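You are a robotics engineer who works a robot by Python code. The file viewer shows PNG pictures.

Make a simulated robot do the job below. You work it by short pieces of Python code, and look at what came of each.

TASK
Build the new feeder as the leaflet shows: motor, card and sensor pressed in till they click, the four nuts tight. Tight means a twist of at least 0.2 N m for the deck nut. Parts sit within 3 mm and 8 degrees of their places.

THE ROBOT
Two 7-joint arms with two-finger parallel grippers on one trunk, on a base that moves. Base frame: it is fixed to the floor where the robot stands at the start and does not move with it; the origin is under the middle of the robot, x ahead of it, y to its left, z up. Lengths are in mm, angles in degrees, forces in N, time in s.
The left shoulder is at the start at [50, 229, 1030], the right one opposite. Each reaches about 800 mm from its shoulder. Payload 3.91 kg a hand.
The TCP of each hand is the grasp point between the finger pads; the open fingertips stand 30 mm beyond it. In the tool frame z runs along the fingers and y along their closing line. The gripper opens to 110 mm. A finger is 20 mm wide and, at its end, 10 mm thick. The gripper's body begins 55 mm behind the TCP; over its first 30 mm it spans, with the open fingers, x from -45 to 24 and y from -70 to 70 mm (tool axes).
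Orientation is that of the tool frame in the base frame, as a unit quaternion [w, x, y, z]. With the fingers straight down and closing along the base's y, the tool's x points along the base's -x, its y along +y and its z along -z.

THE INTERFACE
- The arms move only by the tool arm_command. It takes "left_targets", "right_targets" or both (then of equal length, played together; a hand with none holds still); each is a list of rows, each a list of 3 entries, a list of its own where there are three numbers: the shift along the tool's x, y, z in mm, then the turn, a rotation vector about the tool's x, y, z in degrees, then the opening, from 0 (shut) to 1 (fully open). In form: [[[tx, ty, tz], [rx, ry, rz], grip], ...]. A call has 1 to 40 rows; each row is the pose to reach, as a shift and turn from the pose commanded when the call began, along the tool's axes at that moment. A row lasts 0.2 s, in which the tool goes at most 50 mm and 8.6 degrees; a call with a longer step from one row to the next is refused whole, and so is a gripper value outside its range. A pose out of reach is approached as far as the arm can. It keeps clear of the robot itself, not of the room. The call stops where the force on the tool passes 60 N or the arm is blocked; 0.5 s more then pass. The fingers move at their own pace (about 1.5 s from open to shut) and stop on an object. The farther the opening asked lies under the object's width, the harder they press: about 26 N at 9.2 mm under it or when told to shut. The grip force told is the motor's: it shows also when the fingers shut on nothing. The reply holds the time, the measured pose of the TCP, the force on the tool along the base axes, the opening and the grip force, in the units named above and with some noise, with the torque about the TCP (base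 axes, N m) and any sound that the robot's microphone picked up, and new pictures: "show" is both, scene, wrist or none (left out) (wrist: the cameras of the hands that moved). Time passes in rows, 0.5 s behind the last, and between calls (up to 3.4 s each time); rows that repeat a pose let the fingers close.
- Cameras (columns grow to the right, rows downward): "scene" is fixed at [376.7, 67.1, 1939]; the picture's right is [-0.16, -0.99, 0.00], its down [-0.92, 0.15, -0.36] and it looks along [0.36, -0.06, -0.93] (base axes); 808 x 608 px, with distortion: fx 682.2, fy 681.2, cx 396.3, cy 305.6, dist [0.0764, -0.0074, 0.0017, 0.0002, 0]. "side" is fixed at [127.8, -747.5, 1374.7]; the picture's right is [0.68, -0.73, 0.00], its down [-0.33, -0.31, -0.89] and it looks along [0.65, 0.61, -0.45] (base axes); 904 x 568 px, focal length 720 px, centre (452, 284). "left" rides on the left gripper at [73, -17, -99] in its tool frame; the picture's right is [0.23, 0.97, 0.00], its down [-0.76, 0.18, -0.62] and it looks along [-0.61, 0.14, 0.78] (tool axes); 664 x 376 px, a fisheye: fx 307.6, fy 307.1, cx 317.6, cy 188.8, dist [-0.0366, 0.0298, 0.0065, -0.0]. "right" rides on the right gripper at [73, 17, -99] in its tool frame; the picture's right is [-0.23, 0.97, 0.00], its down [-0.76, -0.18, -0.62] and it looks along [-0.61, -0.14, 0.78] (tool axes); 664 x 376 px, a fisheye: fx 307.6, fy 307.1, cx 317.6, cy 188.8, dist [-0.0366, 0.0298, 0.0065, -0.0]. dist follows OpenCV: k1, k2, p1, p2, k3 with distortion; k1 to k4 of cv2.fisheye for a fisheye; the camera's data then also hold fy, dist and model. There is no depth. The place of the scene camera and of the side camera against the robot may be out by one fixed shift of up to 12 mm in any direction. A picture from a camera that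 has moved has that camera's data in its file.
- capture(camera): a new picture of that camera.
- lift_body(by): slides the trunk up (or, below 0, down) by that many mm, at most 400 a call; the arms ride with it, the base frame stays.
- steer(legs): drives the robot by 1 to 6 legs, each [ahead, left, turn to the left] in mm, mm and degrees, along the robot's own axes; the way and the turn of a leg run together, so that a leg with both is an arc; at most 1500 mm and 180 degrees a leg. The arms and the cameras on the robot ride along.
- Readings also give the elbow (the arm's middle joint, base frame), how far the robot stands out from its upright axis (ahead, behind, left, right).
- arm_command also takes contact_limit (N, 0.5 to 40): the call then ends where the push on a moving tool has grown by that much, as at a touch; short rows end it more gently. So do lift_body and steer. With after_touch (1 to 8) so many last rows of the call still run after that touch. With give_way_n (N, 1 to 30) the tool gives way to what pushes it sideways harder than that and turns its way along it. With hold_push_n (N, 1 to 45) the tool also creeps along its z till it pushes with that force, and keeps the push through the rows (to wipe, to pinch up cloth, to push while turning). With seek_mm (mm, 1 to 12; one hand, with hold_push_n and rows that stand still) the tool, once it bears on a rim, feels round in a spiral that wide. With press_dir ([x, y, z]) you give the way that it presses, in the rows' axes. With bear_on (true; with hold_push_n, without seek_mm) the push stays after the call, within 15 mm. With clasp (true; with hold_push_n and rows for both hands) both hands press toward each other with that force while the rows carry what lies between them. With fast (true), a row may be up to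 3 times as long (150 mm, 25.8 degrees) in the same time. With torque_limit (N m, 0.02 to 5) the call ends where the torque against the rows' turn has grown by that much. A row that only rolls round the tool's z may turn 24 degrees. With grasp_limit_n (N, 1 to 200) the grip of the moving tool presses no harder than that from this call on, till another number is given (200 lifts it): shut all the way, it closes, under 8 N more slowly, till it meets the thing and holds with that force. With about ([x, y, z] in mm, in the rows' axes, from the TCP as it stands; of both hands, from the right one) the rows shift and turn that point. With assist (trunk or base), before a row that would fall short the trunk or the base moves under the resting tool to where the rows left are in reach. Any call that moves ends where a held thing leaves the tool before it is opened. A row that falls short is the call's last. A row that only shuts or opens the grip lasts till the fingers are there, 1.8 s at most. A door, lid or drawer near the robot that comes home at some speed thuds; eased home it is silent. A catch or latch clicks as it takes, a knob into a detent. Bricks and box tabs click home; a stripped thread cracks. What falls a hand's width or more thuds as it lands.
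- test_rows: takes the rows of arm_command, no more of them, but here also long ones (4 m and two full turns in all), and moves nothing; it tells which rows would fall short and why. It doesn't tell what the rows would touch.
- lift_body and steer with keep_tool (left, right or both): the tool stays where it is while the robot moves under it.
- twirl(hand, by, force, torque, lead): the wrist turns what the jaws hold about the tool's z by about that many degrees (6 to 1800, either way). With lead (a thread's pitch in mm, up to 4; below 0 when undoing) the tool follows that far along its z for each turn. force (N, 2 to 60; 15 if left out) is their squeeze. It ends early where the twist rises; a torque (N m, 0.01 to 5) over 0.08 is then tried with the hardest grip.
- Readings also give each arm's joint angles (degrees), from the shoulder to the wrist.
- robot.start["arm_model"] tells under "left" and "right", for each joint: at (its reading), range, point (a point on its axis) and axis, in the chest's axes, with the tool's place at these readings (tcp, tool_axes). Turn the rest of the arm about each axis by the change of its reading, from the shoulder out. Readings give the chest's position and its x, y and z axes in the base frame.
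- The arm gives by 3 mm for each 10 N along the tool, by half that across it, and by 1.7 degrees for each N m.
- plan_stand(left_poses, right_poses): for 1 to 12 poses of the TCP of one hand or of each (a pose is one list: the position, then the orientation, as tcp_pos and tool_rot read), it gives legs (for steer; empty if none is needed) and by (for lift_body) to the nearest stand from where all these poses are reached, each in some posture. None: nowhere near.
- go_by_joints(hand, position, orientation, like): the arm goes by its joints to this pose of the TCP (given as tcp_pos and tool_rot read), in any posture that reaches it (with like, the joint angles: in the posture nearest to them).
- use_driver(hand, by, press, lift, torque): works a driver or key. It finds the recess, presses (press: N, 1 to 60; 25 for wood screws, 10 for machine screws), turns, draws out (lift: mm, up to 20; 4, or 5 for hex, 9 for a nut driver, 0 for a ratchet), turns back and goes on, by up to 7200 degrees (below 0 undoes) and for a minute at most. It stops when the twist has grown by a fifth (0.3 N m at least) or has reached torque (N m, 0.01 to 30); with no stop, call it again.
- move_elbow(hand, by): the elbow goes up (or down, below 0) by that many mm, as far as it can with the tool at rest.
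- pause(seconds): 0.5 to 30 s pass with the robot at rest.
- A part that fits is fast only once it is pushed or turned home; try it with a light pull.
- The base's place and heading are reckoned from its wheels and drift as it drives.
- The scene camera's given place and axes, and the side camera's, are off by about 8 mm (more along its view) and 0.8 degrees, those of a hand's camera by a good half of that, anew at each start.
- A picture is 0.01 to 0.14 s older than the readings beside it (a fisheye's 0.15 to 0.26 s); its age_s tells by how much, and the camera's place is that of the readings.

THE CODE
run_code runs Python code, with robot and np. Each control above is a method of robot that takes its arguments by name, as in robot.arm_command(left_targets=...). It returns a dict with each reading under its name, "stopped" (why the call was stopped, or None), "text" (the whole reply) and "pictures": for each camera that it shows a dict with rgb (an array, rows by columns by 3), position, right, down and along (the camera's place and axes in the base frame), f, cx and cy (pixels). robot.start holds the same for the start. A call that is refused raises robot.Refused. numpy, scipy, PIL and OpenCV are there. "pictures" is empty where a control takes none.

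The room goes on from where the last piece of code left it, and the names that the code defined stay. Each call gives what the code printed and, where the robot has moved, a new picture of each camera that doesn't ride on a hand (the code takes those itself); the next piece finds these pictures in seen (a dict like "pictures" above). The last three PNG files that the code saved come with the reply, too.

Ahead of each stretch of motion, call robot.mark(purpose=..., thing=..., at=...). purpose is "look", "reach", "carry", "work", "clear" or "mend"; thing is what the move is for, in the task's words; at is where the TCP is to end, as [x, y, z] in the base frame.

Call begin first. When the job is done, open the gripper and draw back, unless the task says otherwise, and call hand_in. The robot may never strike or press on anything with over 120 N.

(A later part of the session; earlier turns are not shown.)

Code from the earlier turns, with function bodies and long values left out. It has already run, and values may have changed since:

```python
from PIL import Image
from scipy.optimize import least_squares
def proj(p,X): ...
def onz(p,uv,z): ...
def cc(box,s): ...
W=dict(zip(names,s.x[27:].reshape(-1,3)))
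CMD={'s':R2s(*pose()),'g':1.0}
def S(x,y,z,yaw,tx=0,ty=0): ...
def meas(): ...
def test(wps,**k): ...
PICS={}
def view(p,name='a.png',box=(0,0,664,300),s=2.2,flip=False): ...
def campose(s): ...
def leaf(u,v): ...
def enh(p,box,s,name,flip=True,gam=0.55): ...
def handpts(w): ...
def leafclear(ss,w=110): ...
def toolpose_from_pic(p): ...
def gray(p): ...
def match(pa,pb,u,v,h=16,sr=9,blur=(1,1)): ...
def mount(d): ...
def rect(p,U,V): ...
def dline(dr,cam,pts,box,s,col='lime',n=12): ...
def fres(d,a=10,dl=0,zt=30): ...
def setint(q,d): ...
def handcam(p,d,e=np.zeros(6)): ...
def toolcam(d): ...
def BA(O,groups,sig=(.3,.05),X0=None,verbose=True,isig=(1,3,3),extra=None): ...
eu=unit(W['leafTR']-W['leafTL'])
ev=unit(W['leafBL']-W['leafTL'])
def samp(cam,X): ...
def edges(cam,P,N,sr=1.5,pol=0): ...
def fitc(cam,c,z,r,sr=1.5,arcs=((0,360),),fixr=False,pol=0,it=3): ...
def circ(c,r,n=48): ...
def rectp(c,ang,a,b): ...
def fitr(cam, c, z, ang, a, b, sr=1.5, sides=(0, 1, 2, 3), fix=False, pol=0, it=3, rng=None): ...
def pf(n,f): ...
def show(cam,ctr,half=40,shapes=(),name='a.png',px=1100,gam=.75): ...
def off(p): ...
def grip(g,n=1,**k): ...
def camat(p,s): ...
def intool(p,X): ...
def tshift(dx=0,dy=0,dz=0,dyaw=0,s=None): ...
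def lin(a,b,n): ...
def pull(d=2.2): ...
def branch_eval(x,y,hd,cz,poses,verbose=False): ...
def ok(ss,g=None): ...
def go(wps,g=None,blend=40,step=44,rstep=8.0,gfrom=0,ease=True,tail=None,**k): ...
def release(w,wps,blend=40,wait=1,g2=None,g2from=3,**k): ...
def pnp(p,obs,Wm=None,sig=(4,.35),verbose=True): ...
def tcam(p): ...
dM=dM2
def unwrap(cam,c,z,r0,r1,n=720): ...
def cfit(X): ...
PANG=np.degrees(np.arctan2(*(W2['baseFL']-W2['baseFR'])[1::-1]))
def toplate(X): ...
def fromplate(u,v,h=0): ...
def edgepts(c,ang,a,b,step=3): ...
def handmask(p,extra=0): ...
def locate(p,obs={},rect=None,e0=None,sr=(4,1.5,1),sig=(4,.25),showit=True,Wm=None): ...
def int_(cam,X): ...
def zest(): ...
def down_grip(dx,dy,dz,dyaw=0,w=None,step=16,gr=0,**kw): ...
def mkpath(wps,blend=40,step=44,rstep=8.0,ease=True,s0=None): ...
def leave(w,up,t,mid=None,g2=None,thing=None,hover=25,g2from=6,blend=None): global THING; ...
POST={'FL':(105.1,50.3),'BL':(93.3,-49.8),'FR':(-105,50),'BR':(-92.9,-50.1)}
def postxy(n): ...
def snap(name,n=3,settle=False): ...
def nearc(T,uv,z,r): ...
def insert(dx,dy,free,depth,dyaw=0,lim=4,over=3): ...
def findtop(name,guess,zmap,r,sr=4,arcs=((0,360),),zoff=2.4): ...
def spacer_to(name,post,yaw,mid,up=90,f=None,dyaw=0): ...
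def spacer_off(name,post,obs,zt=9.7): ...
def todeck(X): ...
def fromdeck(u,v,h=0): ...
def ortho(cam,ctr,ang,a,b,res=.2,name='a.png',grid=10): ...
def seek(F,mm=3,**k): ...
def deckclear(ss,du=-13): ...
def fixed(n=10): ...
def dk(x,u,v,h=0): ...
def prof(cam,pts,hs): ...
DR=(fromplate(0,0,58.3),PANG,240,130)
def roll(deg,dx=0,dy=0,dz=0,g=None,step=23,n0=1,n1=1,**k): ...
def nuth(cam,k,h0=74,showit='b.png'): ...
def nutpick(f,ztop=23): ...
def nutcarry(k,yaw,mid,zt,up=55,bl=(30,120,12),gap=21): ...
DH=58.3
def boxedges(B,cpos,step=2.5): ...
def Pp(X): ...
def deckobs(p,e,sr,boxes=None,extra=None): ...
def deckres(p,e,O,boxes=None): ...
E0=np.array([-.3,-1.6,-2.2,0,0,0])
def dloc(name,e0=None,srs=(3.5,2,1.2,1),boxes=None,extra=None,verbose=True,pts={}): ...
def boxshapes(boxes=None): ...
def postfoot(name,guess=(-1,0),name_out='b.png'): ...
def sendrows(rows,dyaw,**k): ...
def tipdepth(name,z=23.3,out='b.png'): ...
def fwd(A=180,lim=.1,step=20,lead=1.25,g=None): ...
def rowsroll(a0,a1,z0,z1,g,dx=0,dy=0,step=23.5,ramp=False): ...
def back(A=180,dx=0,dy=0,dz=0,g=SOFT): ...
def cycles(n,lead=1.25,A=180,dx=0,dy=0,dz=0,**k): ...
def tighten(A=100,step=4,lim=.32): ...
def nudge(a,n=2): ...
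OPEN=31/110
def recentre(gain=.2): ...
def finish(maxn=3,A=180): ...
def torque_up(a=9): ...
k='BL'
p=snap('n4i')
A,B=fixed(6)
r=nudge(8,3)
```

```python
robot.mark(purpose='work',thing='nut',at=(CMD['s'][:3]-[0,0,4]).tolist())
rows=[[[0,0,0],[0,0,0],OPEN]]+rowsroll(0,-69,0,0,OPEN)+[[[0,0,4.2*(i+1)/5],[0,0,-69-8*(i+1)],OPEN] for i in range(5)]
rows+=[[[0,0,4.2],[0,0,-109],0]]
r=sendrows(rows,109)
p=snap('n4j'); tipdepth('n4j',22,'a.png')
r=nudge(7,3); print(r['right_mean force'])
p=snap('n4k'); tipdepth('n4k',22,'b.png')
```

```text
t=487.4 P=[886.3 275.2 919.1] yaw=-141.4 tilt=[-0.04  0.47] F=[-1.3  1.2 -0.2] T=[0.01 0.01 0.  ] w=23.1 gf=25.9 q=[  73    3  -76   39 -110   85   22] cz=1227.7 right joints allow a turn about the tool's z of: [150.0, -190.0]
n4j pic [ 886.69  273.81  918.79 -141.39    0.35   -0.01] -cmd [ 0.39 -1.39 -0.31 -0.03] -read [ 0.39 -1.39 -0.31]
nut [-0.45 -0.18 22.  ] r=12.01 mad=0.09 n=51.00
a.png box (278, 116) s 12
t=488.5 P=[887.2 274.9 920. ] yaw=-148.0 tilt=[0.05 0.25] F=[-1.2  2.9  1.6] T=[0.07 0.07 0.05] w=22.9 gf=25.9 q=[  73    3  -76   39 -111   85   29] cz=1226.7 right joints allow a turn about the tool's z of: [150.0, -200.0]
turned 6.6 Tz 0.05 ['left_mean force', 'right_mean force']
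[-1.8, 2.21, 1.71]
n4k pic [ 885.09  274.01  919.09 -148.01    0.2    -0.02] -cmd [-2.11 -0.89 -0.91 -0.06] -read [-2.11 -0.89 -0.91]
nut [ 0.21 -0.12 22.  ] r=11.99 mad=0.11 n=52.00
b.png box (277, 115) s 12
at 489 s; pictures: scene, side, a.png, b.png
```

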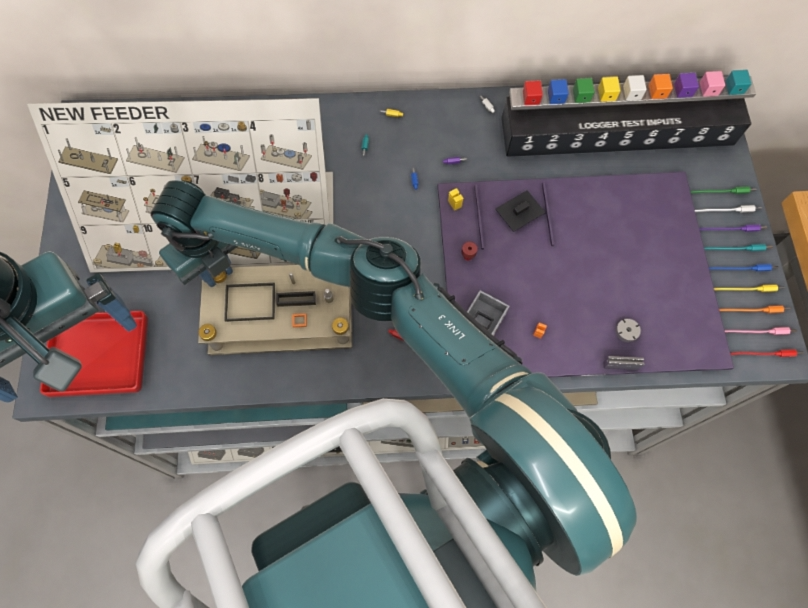

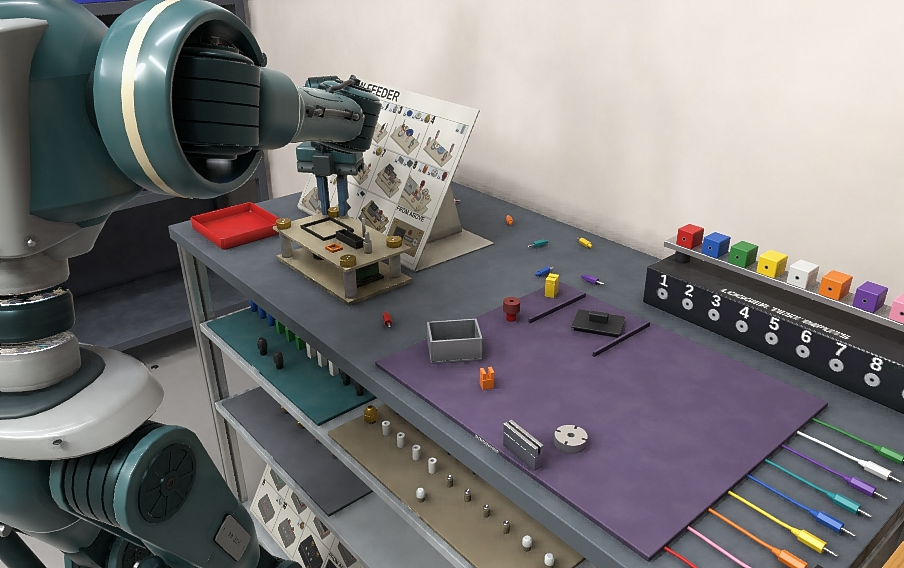

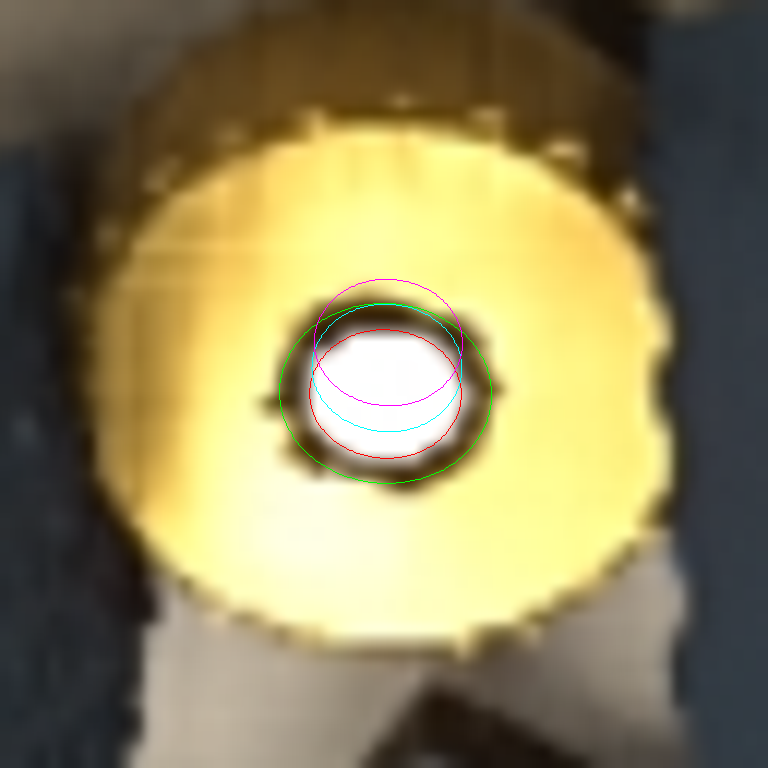

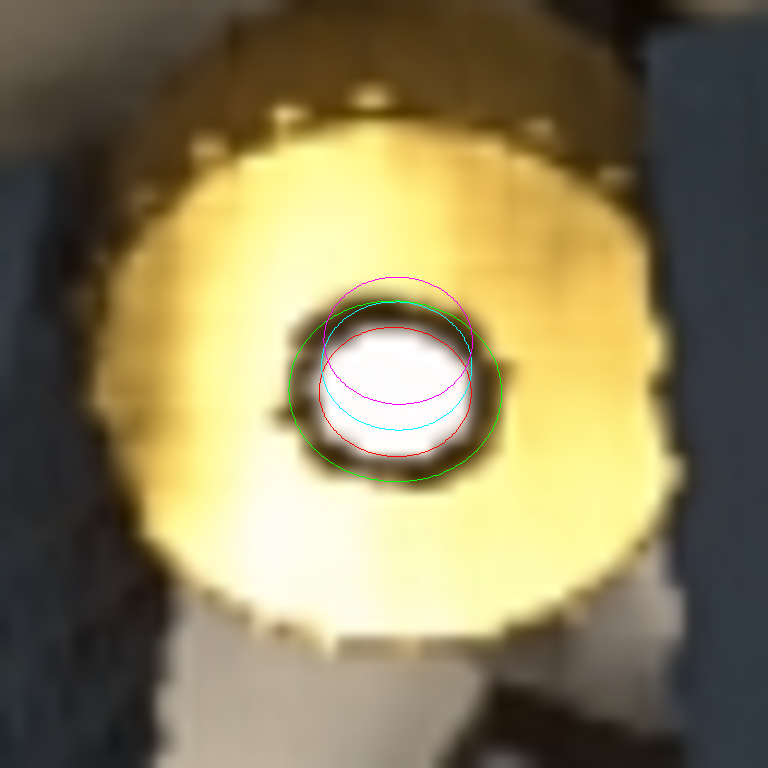

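```python
y0=CMD['s'][3]; r=sendrows(rowsroll(0,35,0,0,0,step=5),-35,torque_limit=.3); print('turned',y0-CMD['s'][3])
p=snap('n4l'); tipdepth('n4l',22,'a.png')
```

```text
t=489.4 P=[887.6 275.2 919.9] yaw=-152.3 tilt=[-0.05  0.22] F=[-0.3  0.5  0.1] T=[-0.15  0.05 -0.02] w=22.9 gf=25.5 q=[  73    3  -76   39 -111   85   34] cz=1226.7 right joints allow a turn about the tool's z of: [140.0, -200.0] stopped in row 3 (right hand): the torque grew by the amount asked; the commanded pose is now the measured one
turned 4.392629250943571
n4l pic [ 886.57  274.2   918.56 -152.33    0.22    0.03] -cmd [-1.03 -1.   -1.34  0.02] -read [-1.03 -1.   -1.34]
nut [-0.32 -0.21 22.  ] r=12.04 mad=0.10 n=50.00
a.png box (278, 116) s 12
at 489 s; pictures: scene, side, a.png
```

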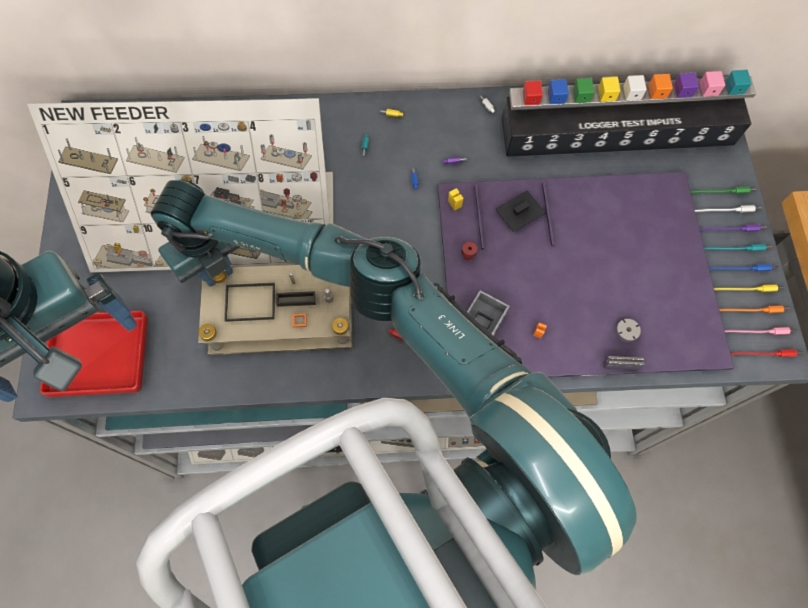

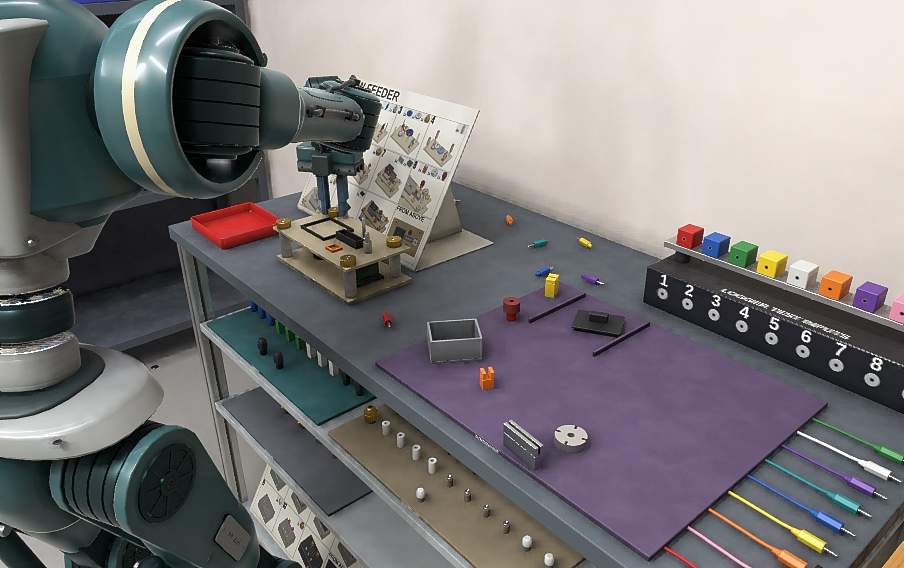

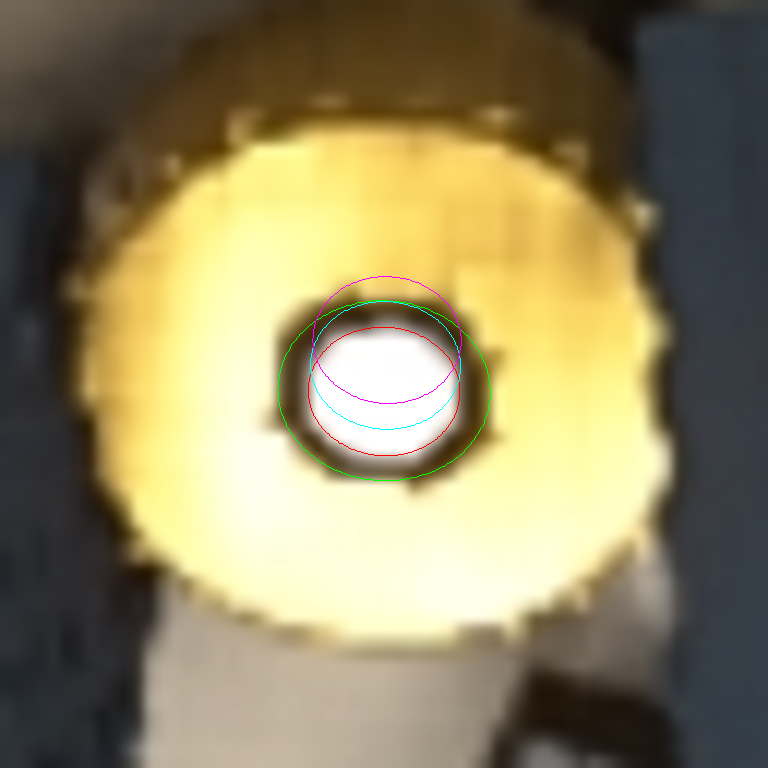

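```python
A,B=fixed(10)
m1=show(A,(642,-366,845),(36,22),[],'a.png',px=1100)
m2=show(B,(642,-366,842),(36,32),[],'b.png',px=1100)
# leaflet panels 7,8 from good hand views
def leafview(cam,u0,u1,v0,v1,res=.12):
    U,V=np.meshgrid(np.arange(u0,u1,res),np.arange(v0,v1,res)); X=W['leafTL']+U[...,None]*eu+V[...,None]*ev
    return Image.fromarray(np.clip(samp(cam,X.reshape(-1,3)).reshape(*U.shape,3),0,255).astype(np.uint8))
cl=handcam(PICS['d3'],dM,E0); i1=leafview(cl,315,424,120,215,.16)
cl=handcam(PICS['n4i'],dM,E0); i2=leafview(cl,210,319,120,215,.16)
M=Image.new('RGB',(i1.width*2,i1.height)); M.paste(i2,(0,0)); M.paste(i1,(i1.width,0)); M.save('c.png')
```

```text
a.png box (591, 340) s 15
b.png box (489, 412) s 15
at 489 s; pictures: a.png, b.png, c.png
```

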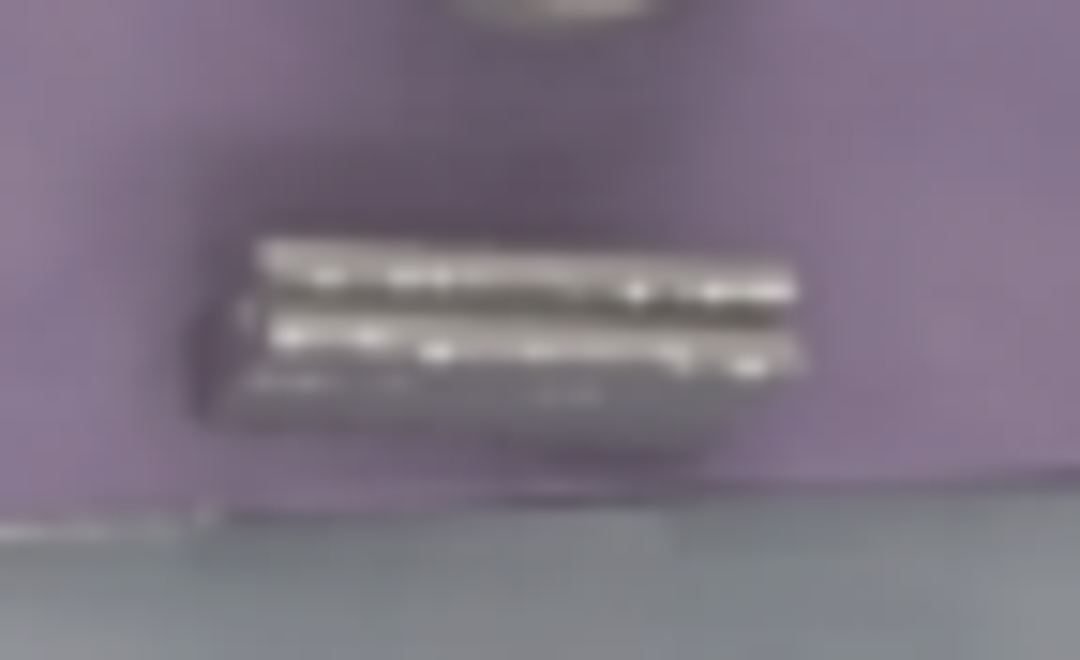

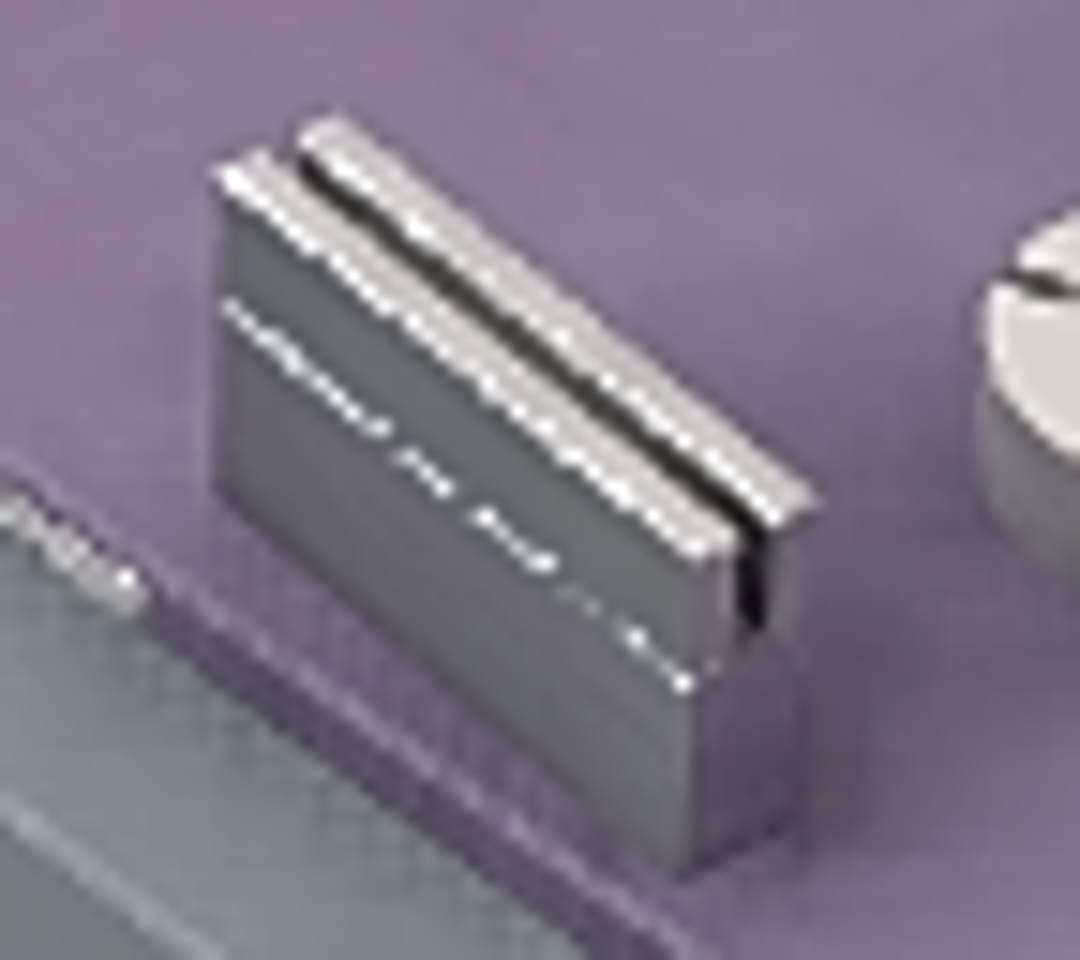

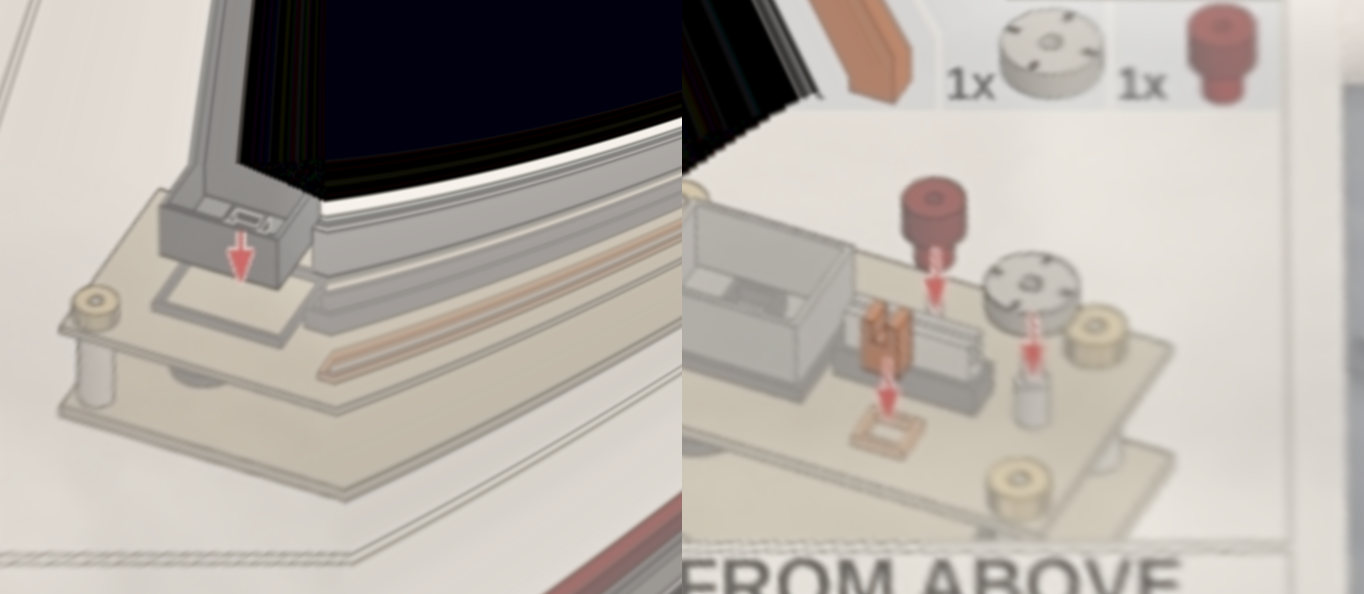

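```python
def boxpt(x,i,j,top): # x: cx,cy,ang,a,b,ztop
    a=np.radians(x[2]); return np.array([x[0]+i*x[3]/2*np.cos(a)-j*x[4]/2*np.sin(a),x[1]+i*x[3]/2*np.sin(a)+j*x[4]/2*np.cos(a),x[5] if top else 822.6])
obs=[(A,m1(258,240),(1,-1,1)),(A,m1(795,265),(-1,-1,1)),(A,m1(803,375),(-1,1,1)),(A,m1(270,350),(1,1,1)),
     (B,m2(212,178),(1,1,1)),(B,m2(335,112),(1,-1,1)),(B,m2(820,497),(-1,-1,1)),(B,m2(698,562),(-1,1,1)),(B,m2(215,490),(1,1,0)),(B,m2(685,880),(-1,1,0))]
s=least_squares(lambda x:np.concatenate([proj(c_,boxpt(x,*ij))-uv for c_,uv,ij in obs]),[642,-366,80,56,12,855]); print(s.x,np.round(s.fun,1)); RAIL=s.x
ims=[]
for nm in('n2a','n3a','n4a','s3a'):
    cl=handcam(PICS[nm],dM,E0); ims.append(show(cl,boxpt(RAIL,0,0,1),(50,40),[rectp(boxpt(RAIL,0,0,1),RAIL[2],RAIL[3],RAIL[4])],None,px=600))
M=Image.new('RGB',(1200,960))
for i,im in enumerate(ims): M.paste(im,((i%2)*600,(i//2)*480))
M.save('a.png')
CMD['s'][4:]=0; c=CMD['s']; t=S(RAIL[0]+.5,RAIL[1]+2.5,RAIL[5]+2.4+55,RAIL[2]-180)
wp=[c+[0,0,55,0,0,0],S(825,30,975,-130),S(740,-220,940,-110),t+[0,0,20,0,0,0],t]; bl=[25,100,120,20]; test(wp,blend=bl); print(t)
```

```text
[ 642.93 -361.4    78.05   56.38   11.91  854.15] [ 0.   0.1 -0.4 -0.1 -0.2 -0.3 -0.2 -0.2  0.4 -0.4  0.1  0.3  0.1  0.1  0.2 -0.1 -0.5  0.3 -0.2  0.8]
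22 rows: every row is in reach
[ 643.43 -358.9   911.55 -101.95    0.      0.  ]
at 489 s; pictures: scene, side, a.png
```

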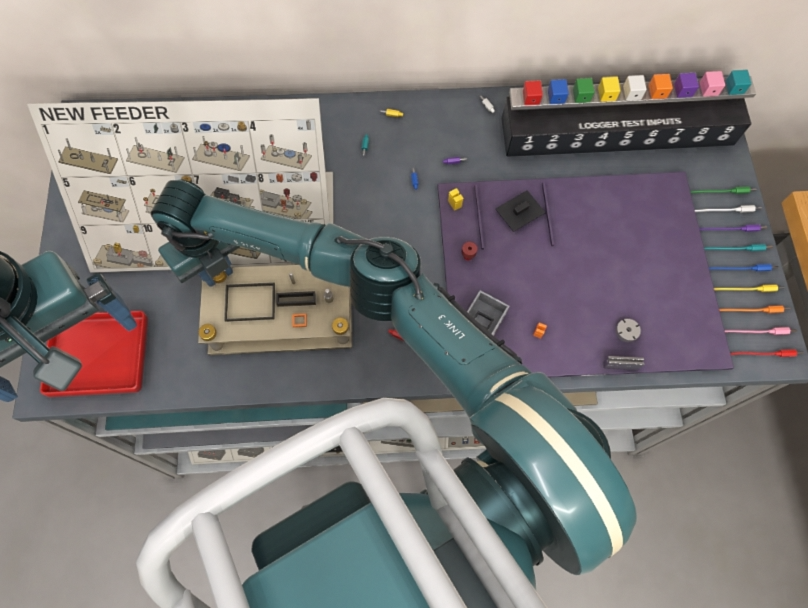

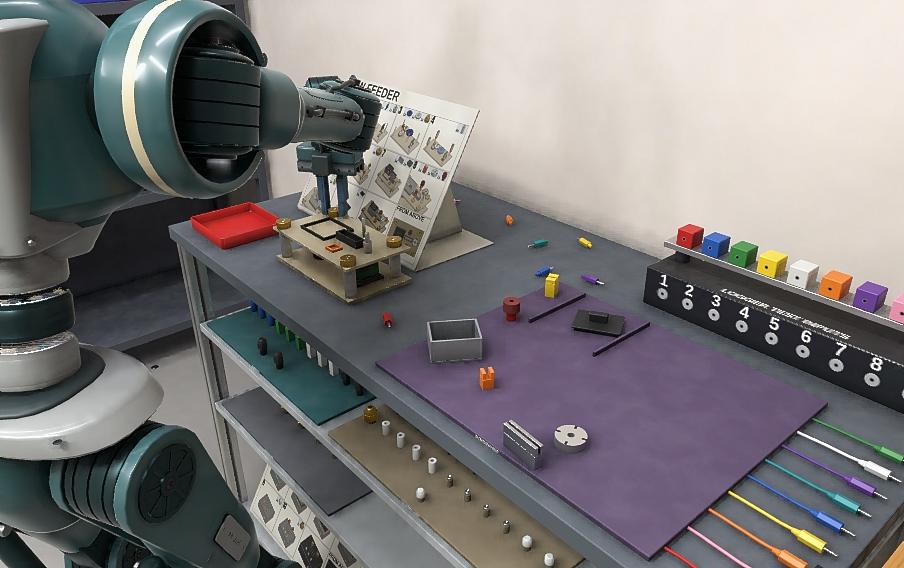

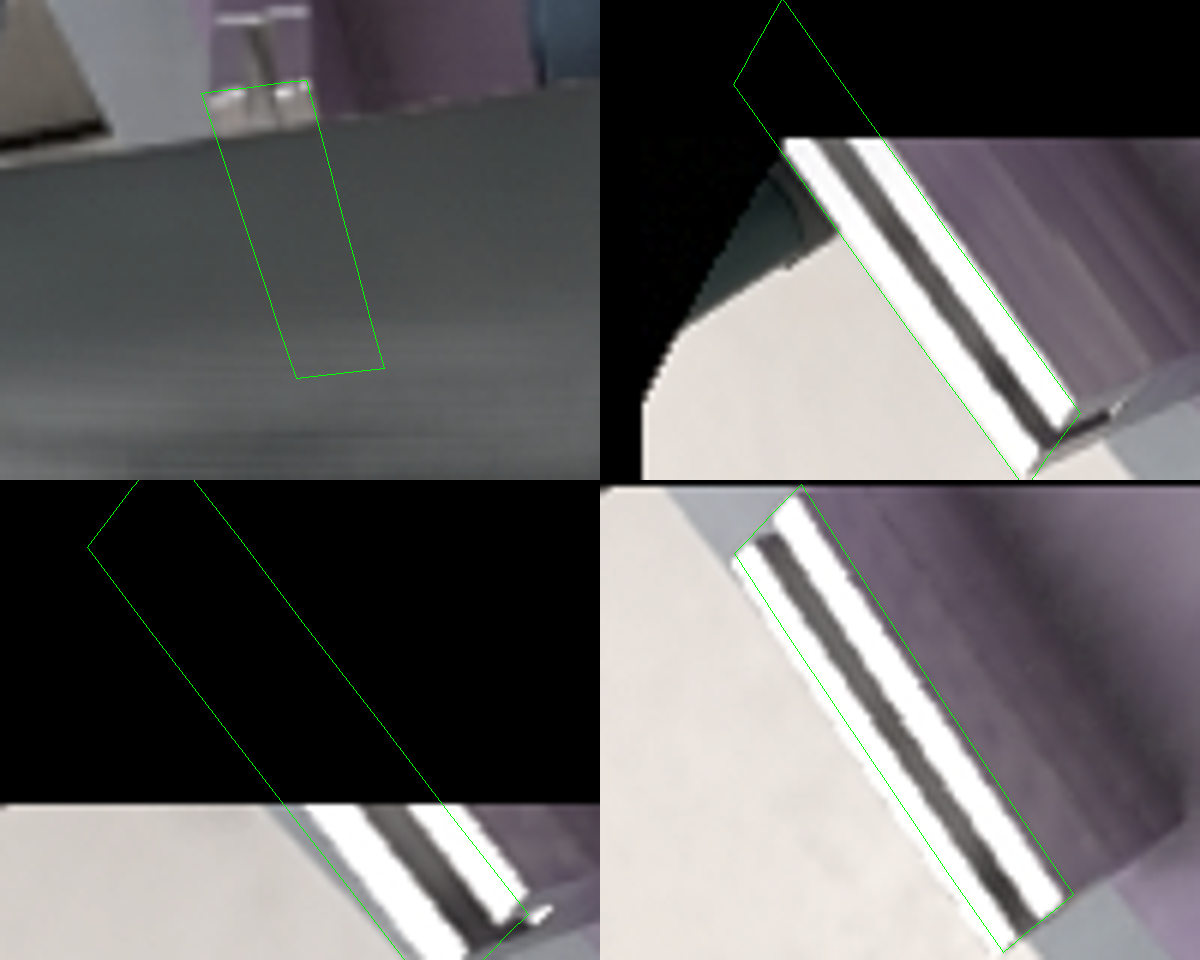

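```python
robot.mark(purpose='clear',thing='nut',at=(c[:3]+[0,0,55]).tolist()); THING='rail'
robot.mark(purpose='reach',thing='rail',at=t[:3].tolist())
r=release(33,wp,blend=bl,g2=27,g2from=6)
p=snap('r0',settle=True); view(p,'a.png')
def zt_(name,zmap,off=2.3): p=PICS[name]; return np.mean([p['tp'][2]+.4,p['s'][2],p['cmd'][2]])-zmap-off
T=tcam(PICS['r0']); f=fitr(T,(1,1),zt_('r0',854.3),0,56,12,sr=2.5); pf('rail',f); show(T,f['c'],(60,70),[f],'b.png',px=1000)
```

```text
t=494.4 P=[ 644.1 -358.6  908.3] yaw=-102.1 tilt=[0.2  0.31] F=[-0.2 -0.7  0.3] T=[0.02 0.   0.  ] w=26.6 gf=0.1 q=[  50  126 -102  121  -92   39  -58] cz=1229.7 right joints allow a turn about the tool's z of: [230.0, -110.0]
r0 pic [ 644.   -358.84  907.8  -102.11    0.33   -0.2 ] -cmd [ 0.57  0.07 -3.75 -0.15] -read [-0.2  -0.44 -0.7 ]
rail [-0.72 -0.17 52.82] ang=-0.24 a=56.66 b=11.82 mad=0.13
b.png box (251, 50) s 7
at 495 s; pictures: scene, side, a.png, b.png
```

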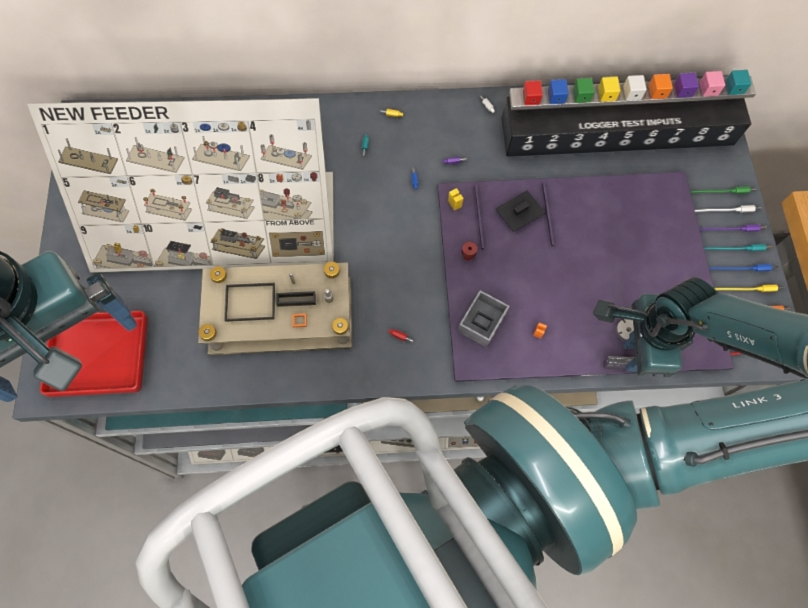

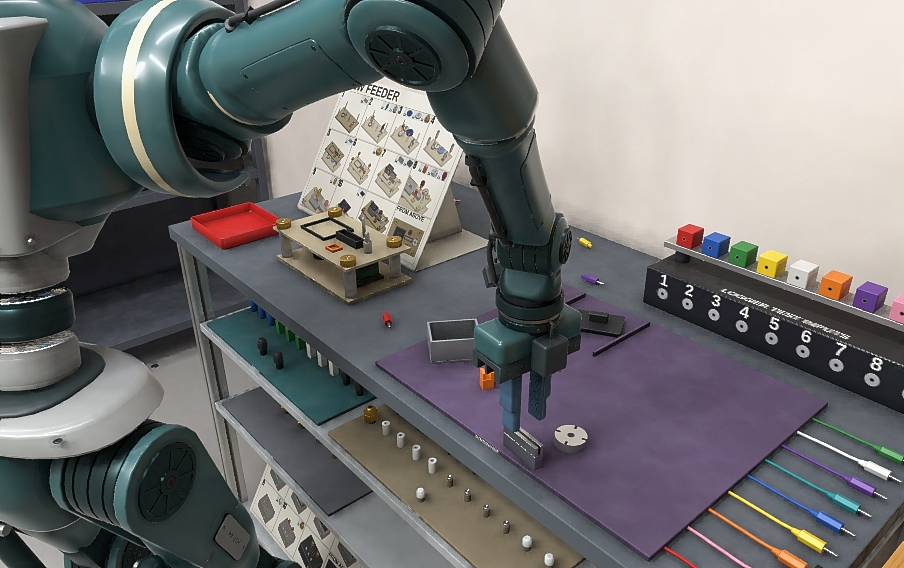

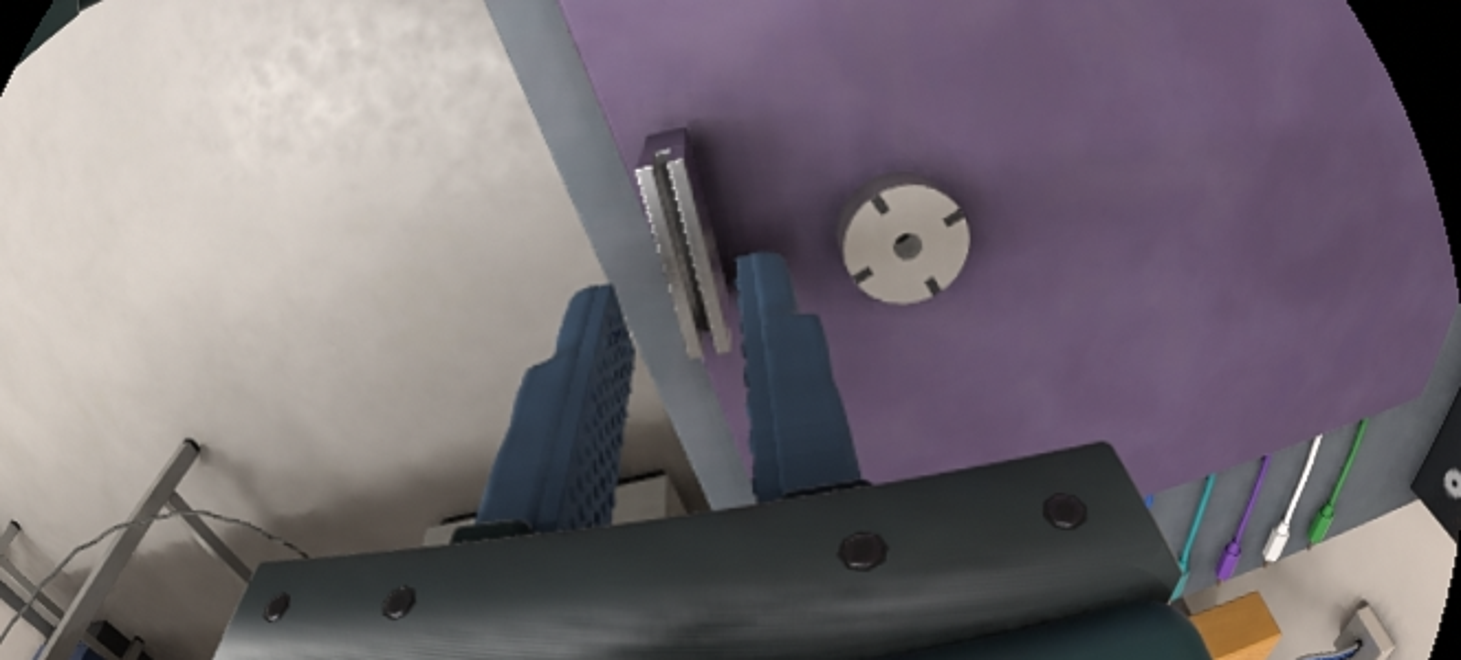

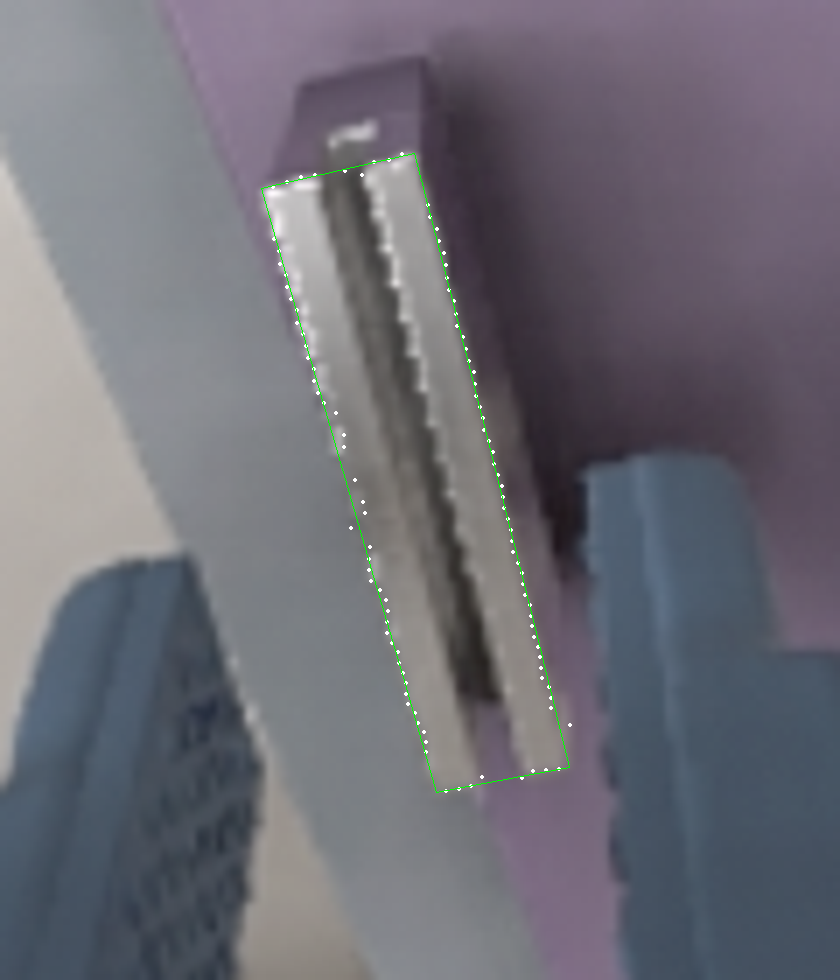

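```python
r=down_grip(.5,.3,33.5)
assert 8<r['right_grip_width']<14
p=snap('r1'); ZT=np.mean([PICS['r1']['tp'][2],PICS['r1']['s'][2]])-856.6; print('ZT',ZT)
g=fromplate(-33.8,0); t=S(g[0]+.2,g[1]+2,885.2+15.5+ZT+32+12,PANG-180); c=CMD['s']
robot.mark(purpose='carry',thing='rail',at=t[:3].tolist())
r=go([c+[0,0,45,0,0,0],S(740,-200,945,-100),S(812,20,t[2]+18,-97),t+[0,-3,16,0,0,0],t],blend=[25,110,70,14])
p=snap('r2',settle=True); view(p,'a.png')
T=tcam(PICS['r2']); show(T,(0,0,ZT+25),(90,100),[rectp((0,-.45,ZT),0,56,12),rectp((0,-.45,ZT+32),0,56,12)],'b.png',px=1200)
```

```text
t=497.1 P=[ 645.5 -359.8  875.5] yaw=-101.6 tilt=[0.03 0.32] F=[ 0.4 -0.6  0.6] T=[-0.02  0.02  0.02] w=11.6 gf=25.8 q=[  49  120 -107  118  -97   34  -54] cz=1229.7 right joints allow a turn about the tool's z of: [230.0, -120.0]
r1 pic [ 644.75 -359.67  875.38 -101.63    0.29   -0.13] -cmd [ 0.92 -1.19 -2.67  0.32] -read [-0.75  0.13 -0.12]
ZT 18.842180800341453
t=501.1 P=[823.7 153.7 962.4] yaw=-96.5 tilt=[0.03 0.49] F=[-0.9 -0.6 -1.3] T=[ 0.01 -0.01 -0.03] w=11.6 gf=26.2 q=[  69   33  -74   91 -107   94   -3] cz=1225.3 right joints allow a turn about the tool's z of: [180.0, -170.0]
r2 pic [822.57 153.8  962.18 -96.57   0.51   0.02] -cmd [-0.98 -0.33 -1.36  0.15] -read [-0.93  0.1  -0.22]
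b.png box (221, 26) s 6
at 502 s; pictures: scene, side, a.png, b.png
```

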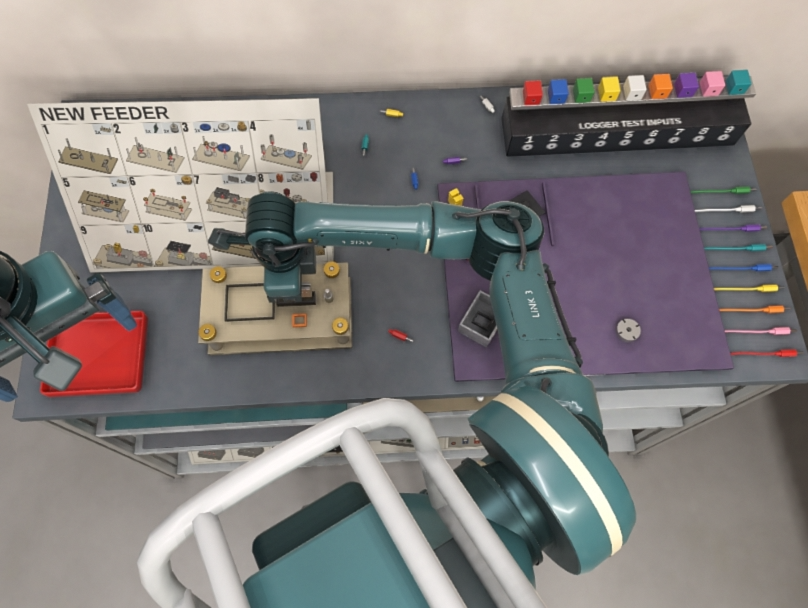

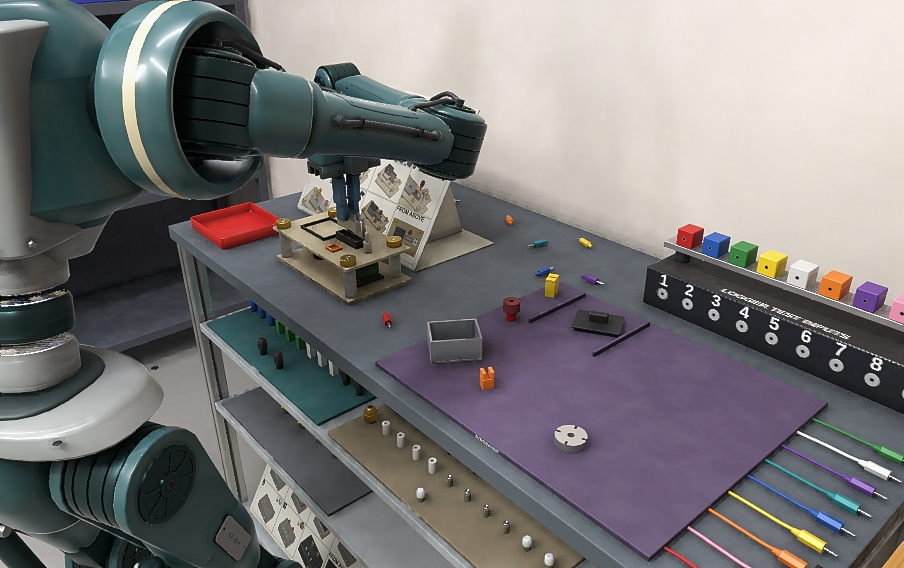

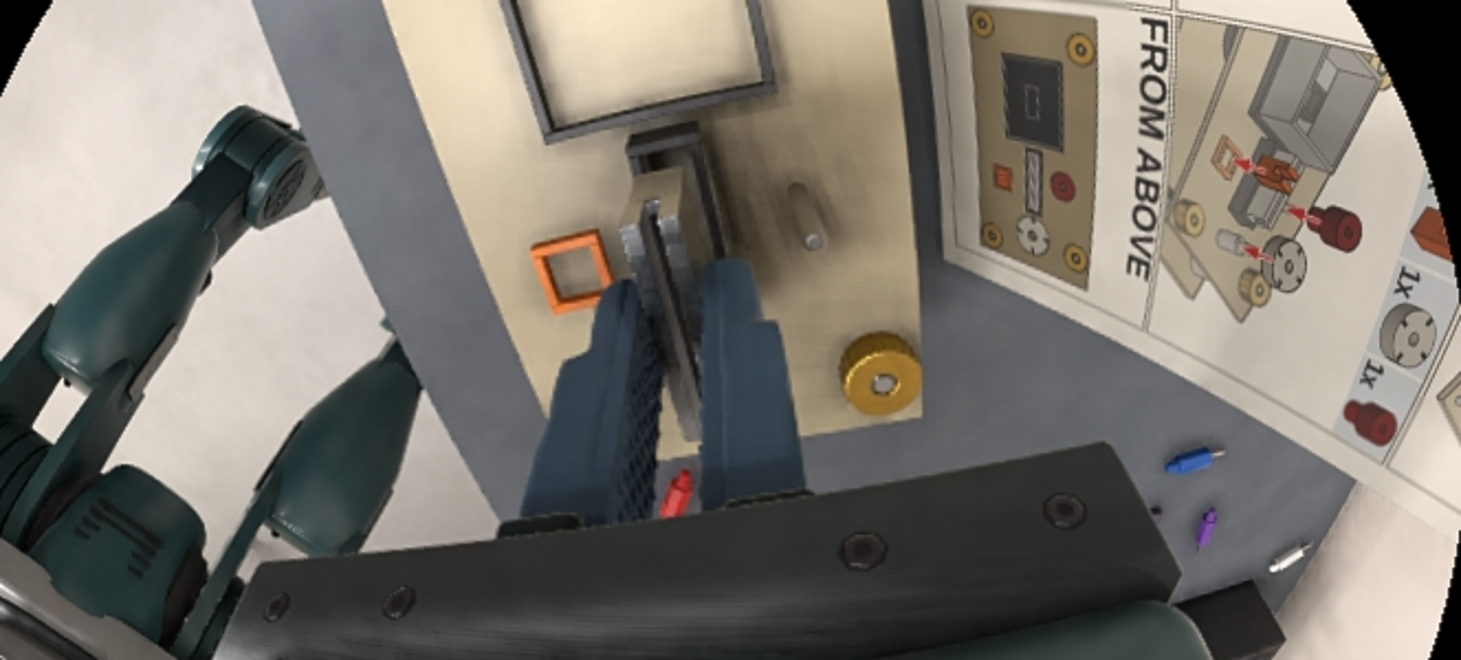

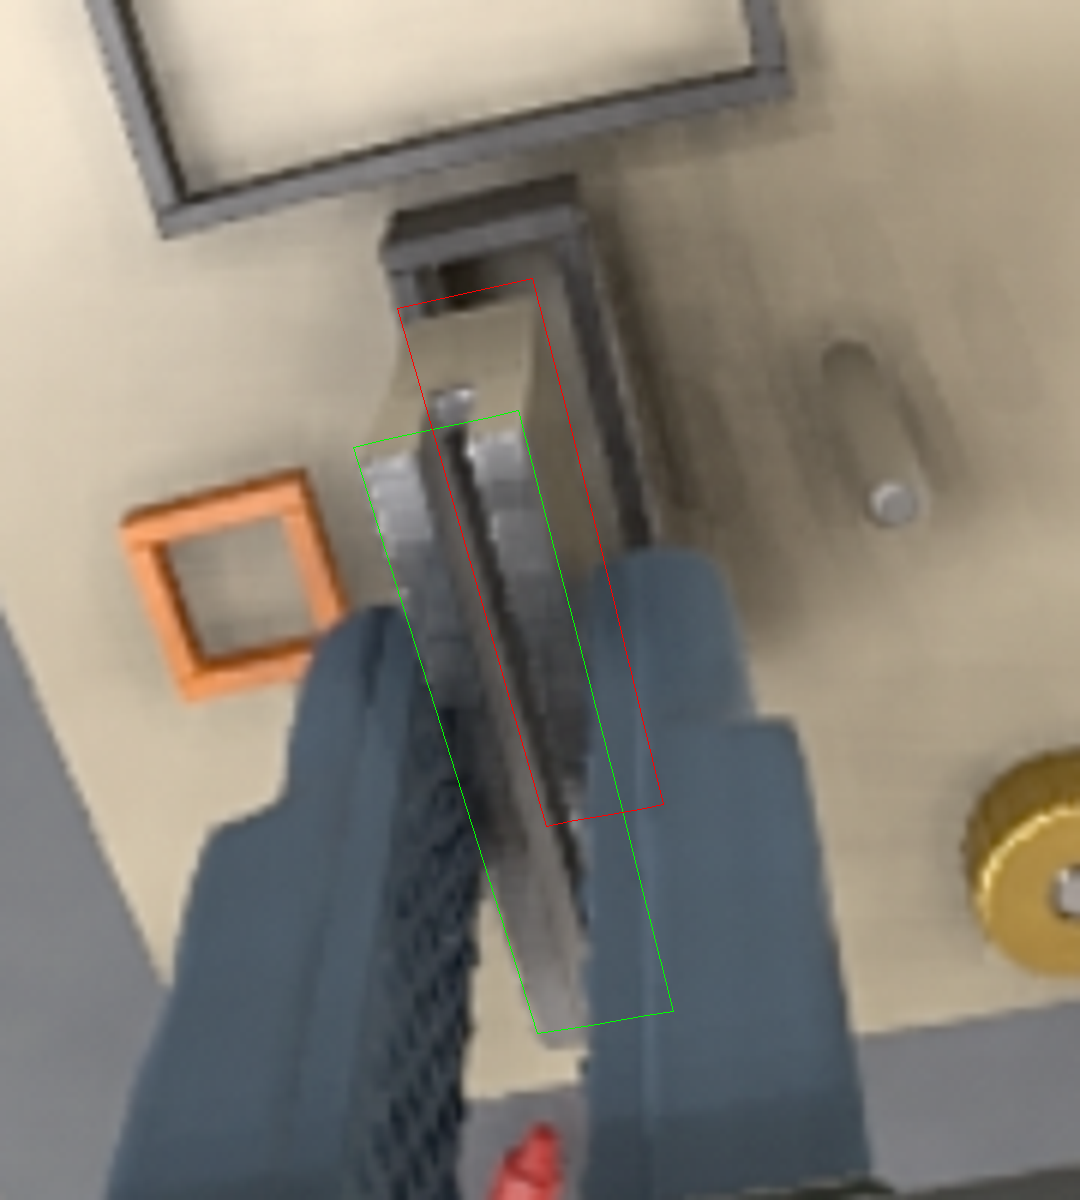

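```python
mm=show(T,(28,0,55),(28,34),[],'b.png',px=1100,gam=.6)
m0=cc((221,26),6)
c2=locate(PICS['r2'],rect=DR); zd=int_(c2,fromplate(-5,0,DH))[2]; print('deck z',zd,'slot ctr',int_(c2,fromplate(-33.8,0,DH+15)))
for uv in[(393,213),(574,174)]: print('slot foot',onz(T,m0(*uv),zd))
for h in (13,15.5):
  for uv in[(380,247),(585,207),(411,272),(560,240)]: print('slot top',h,onz(T,m0(*uv),zd-h))
for uv in[(401,320),(533,290)]: print('rail bottom',onz(T,m0(*uv),ZT+31.7))
for uv in[(361,464),(523,428),(545,1046)]: print('rail top',onz(T,m0(*uv),ZT))
f=fitr(T,(34+41,-.5),zd-4.5,0,79,63.5,sr=2,sides=(1,2,3),rng={1:(0,.9),3:(-.9,0)},pol=1); pf('hopframe',f)
```

```text
b.png box (271, 38) s 16
e [ 0.39 -2.77 -1.51 -0.01 -0.09 -0.04] +- [0.31 0.42 0.13 0.13 0.19 0.05] edges 98 mad 0.08 pts []
tool in map [822.96 151.03 960.67 -96.61   0.5   -0.07]
deck z 78.07392815977443 slot ctr [ 0.58  0.25 62.82]
slot foot [30.15 -9.12 78.07]
slot foot [29.97  9.28 78.07]
slot top 13 [30.26 -8.99 65.07]
slot top 13 [29.69 10.4  65.07]
slot top 13 [27.11 -6.82 65.07]
slot top 13 [27.    7.43 65.07]
slot top 15.5 [30.9  -8.54 62.57]
slot top 15.5 [30.34 10.57 62.57]
slot top 15.5 [27.8  -6.4  62.57]
slot top 15.5 [27.69  7.64 62.57]
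rail bottom [26.99 -6.37 50.54]
rail bottom [27.04  5.35 50.54]
rail top [26.62 -6.31 18.84]
rail top [26.65  5.56 18.84]
rail top [-29.48  -6.17  18.84]
hopframe [76.65  0.31 73.57] ang=0.06 a=79.00 b=63.37 mad=0.06
at 502 s; pictures: b.png
```

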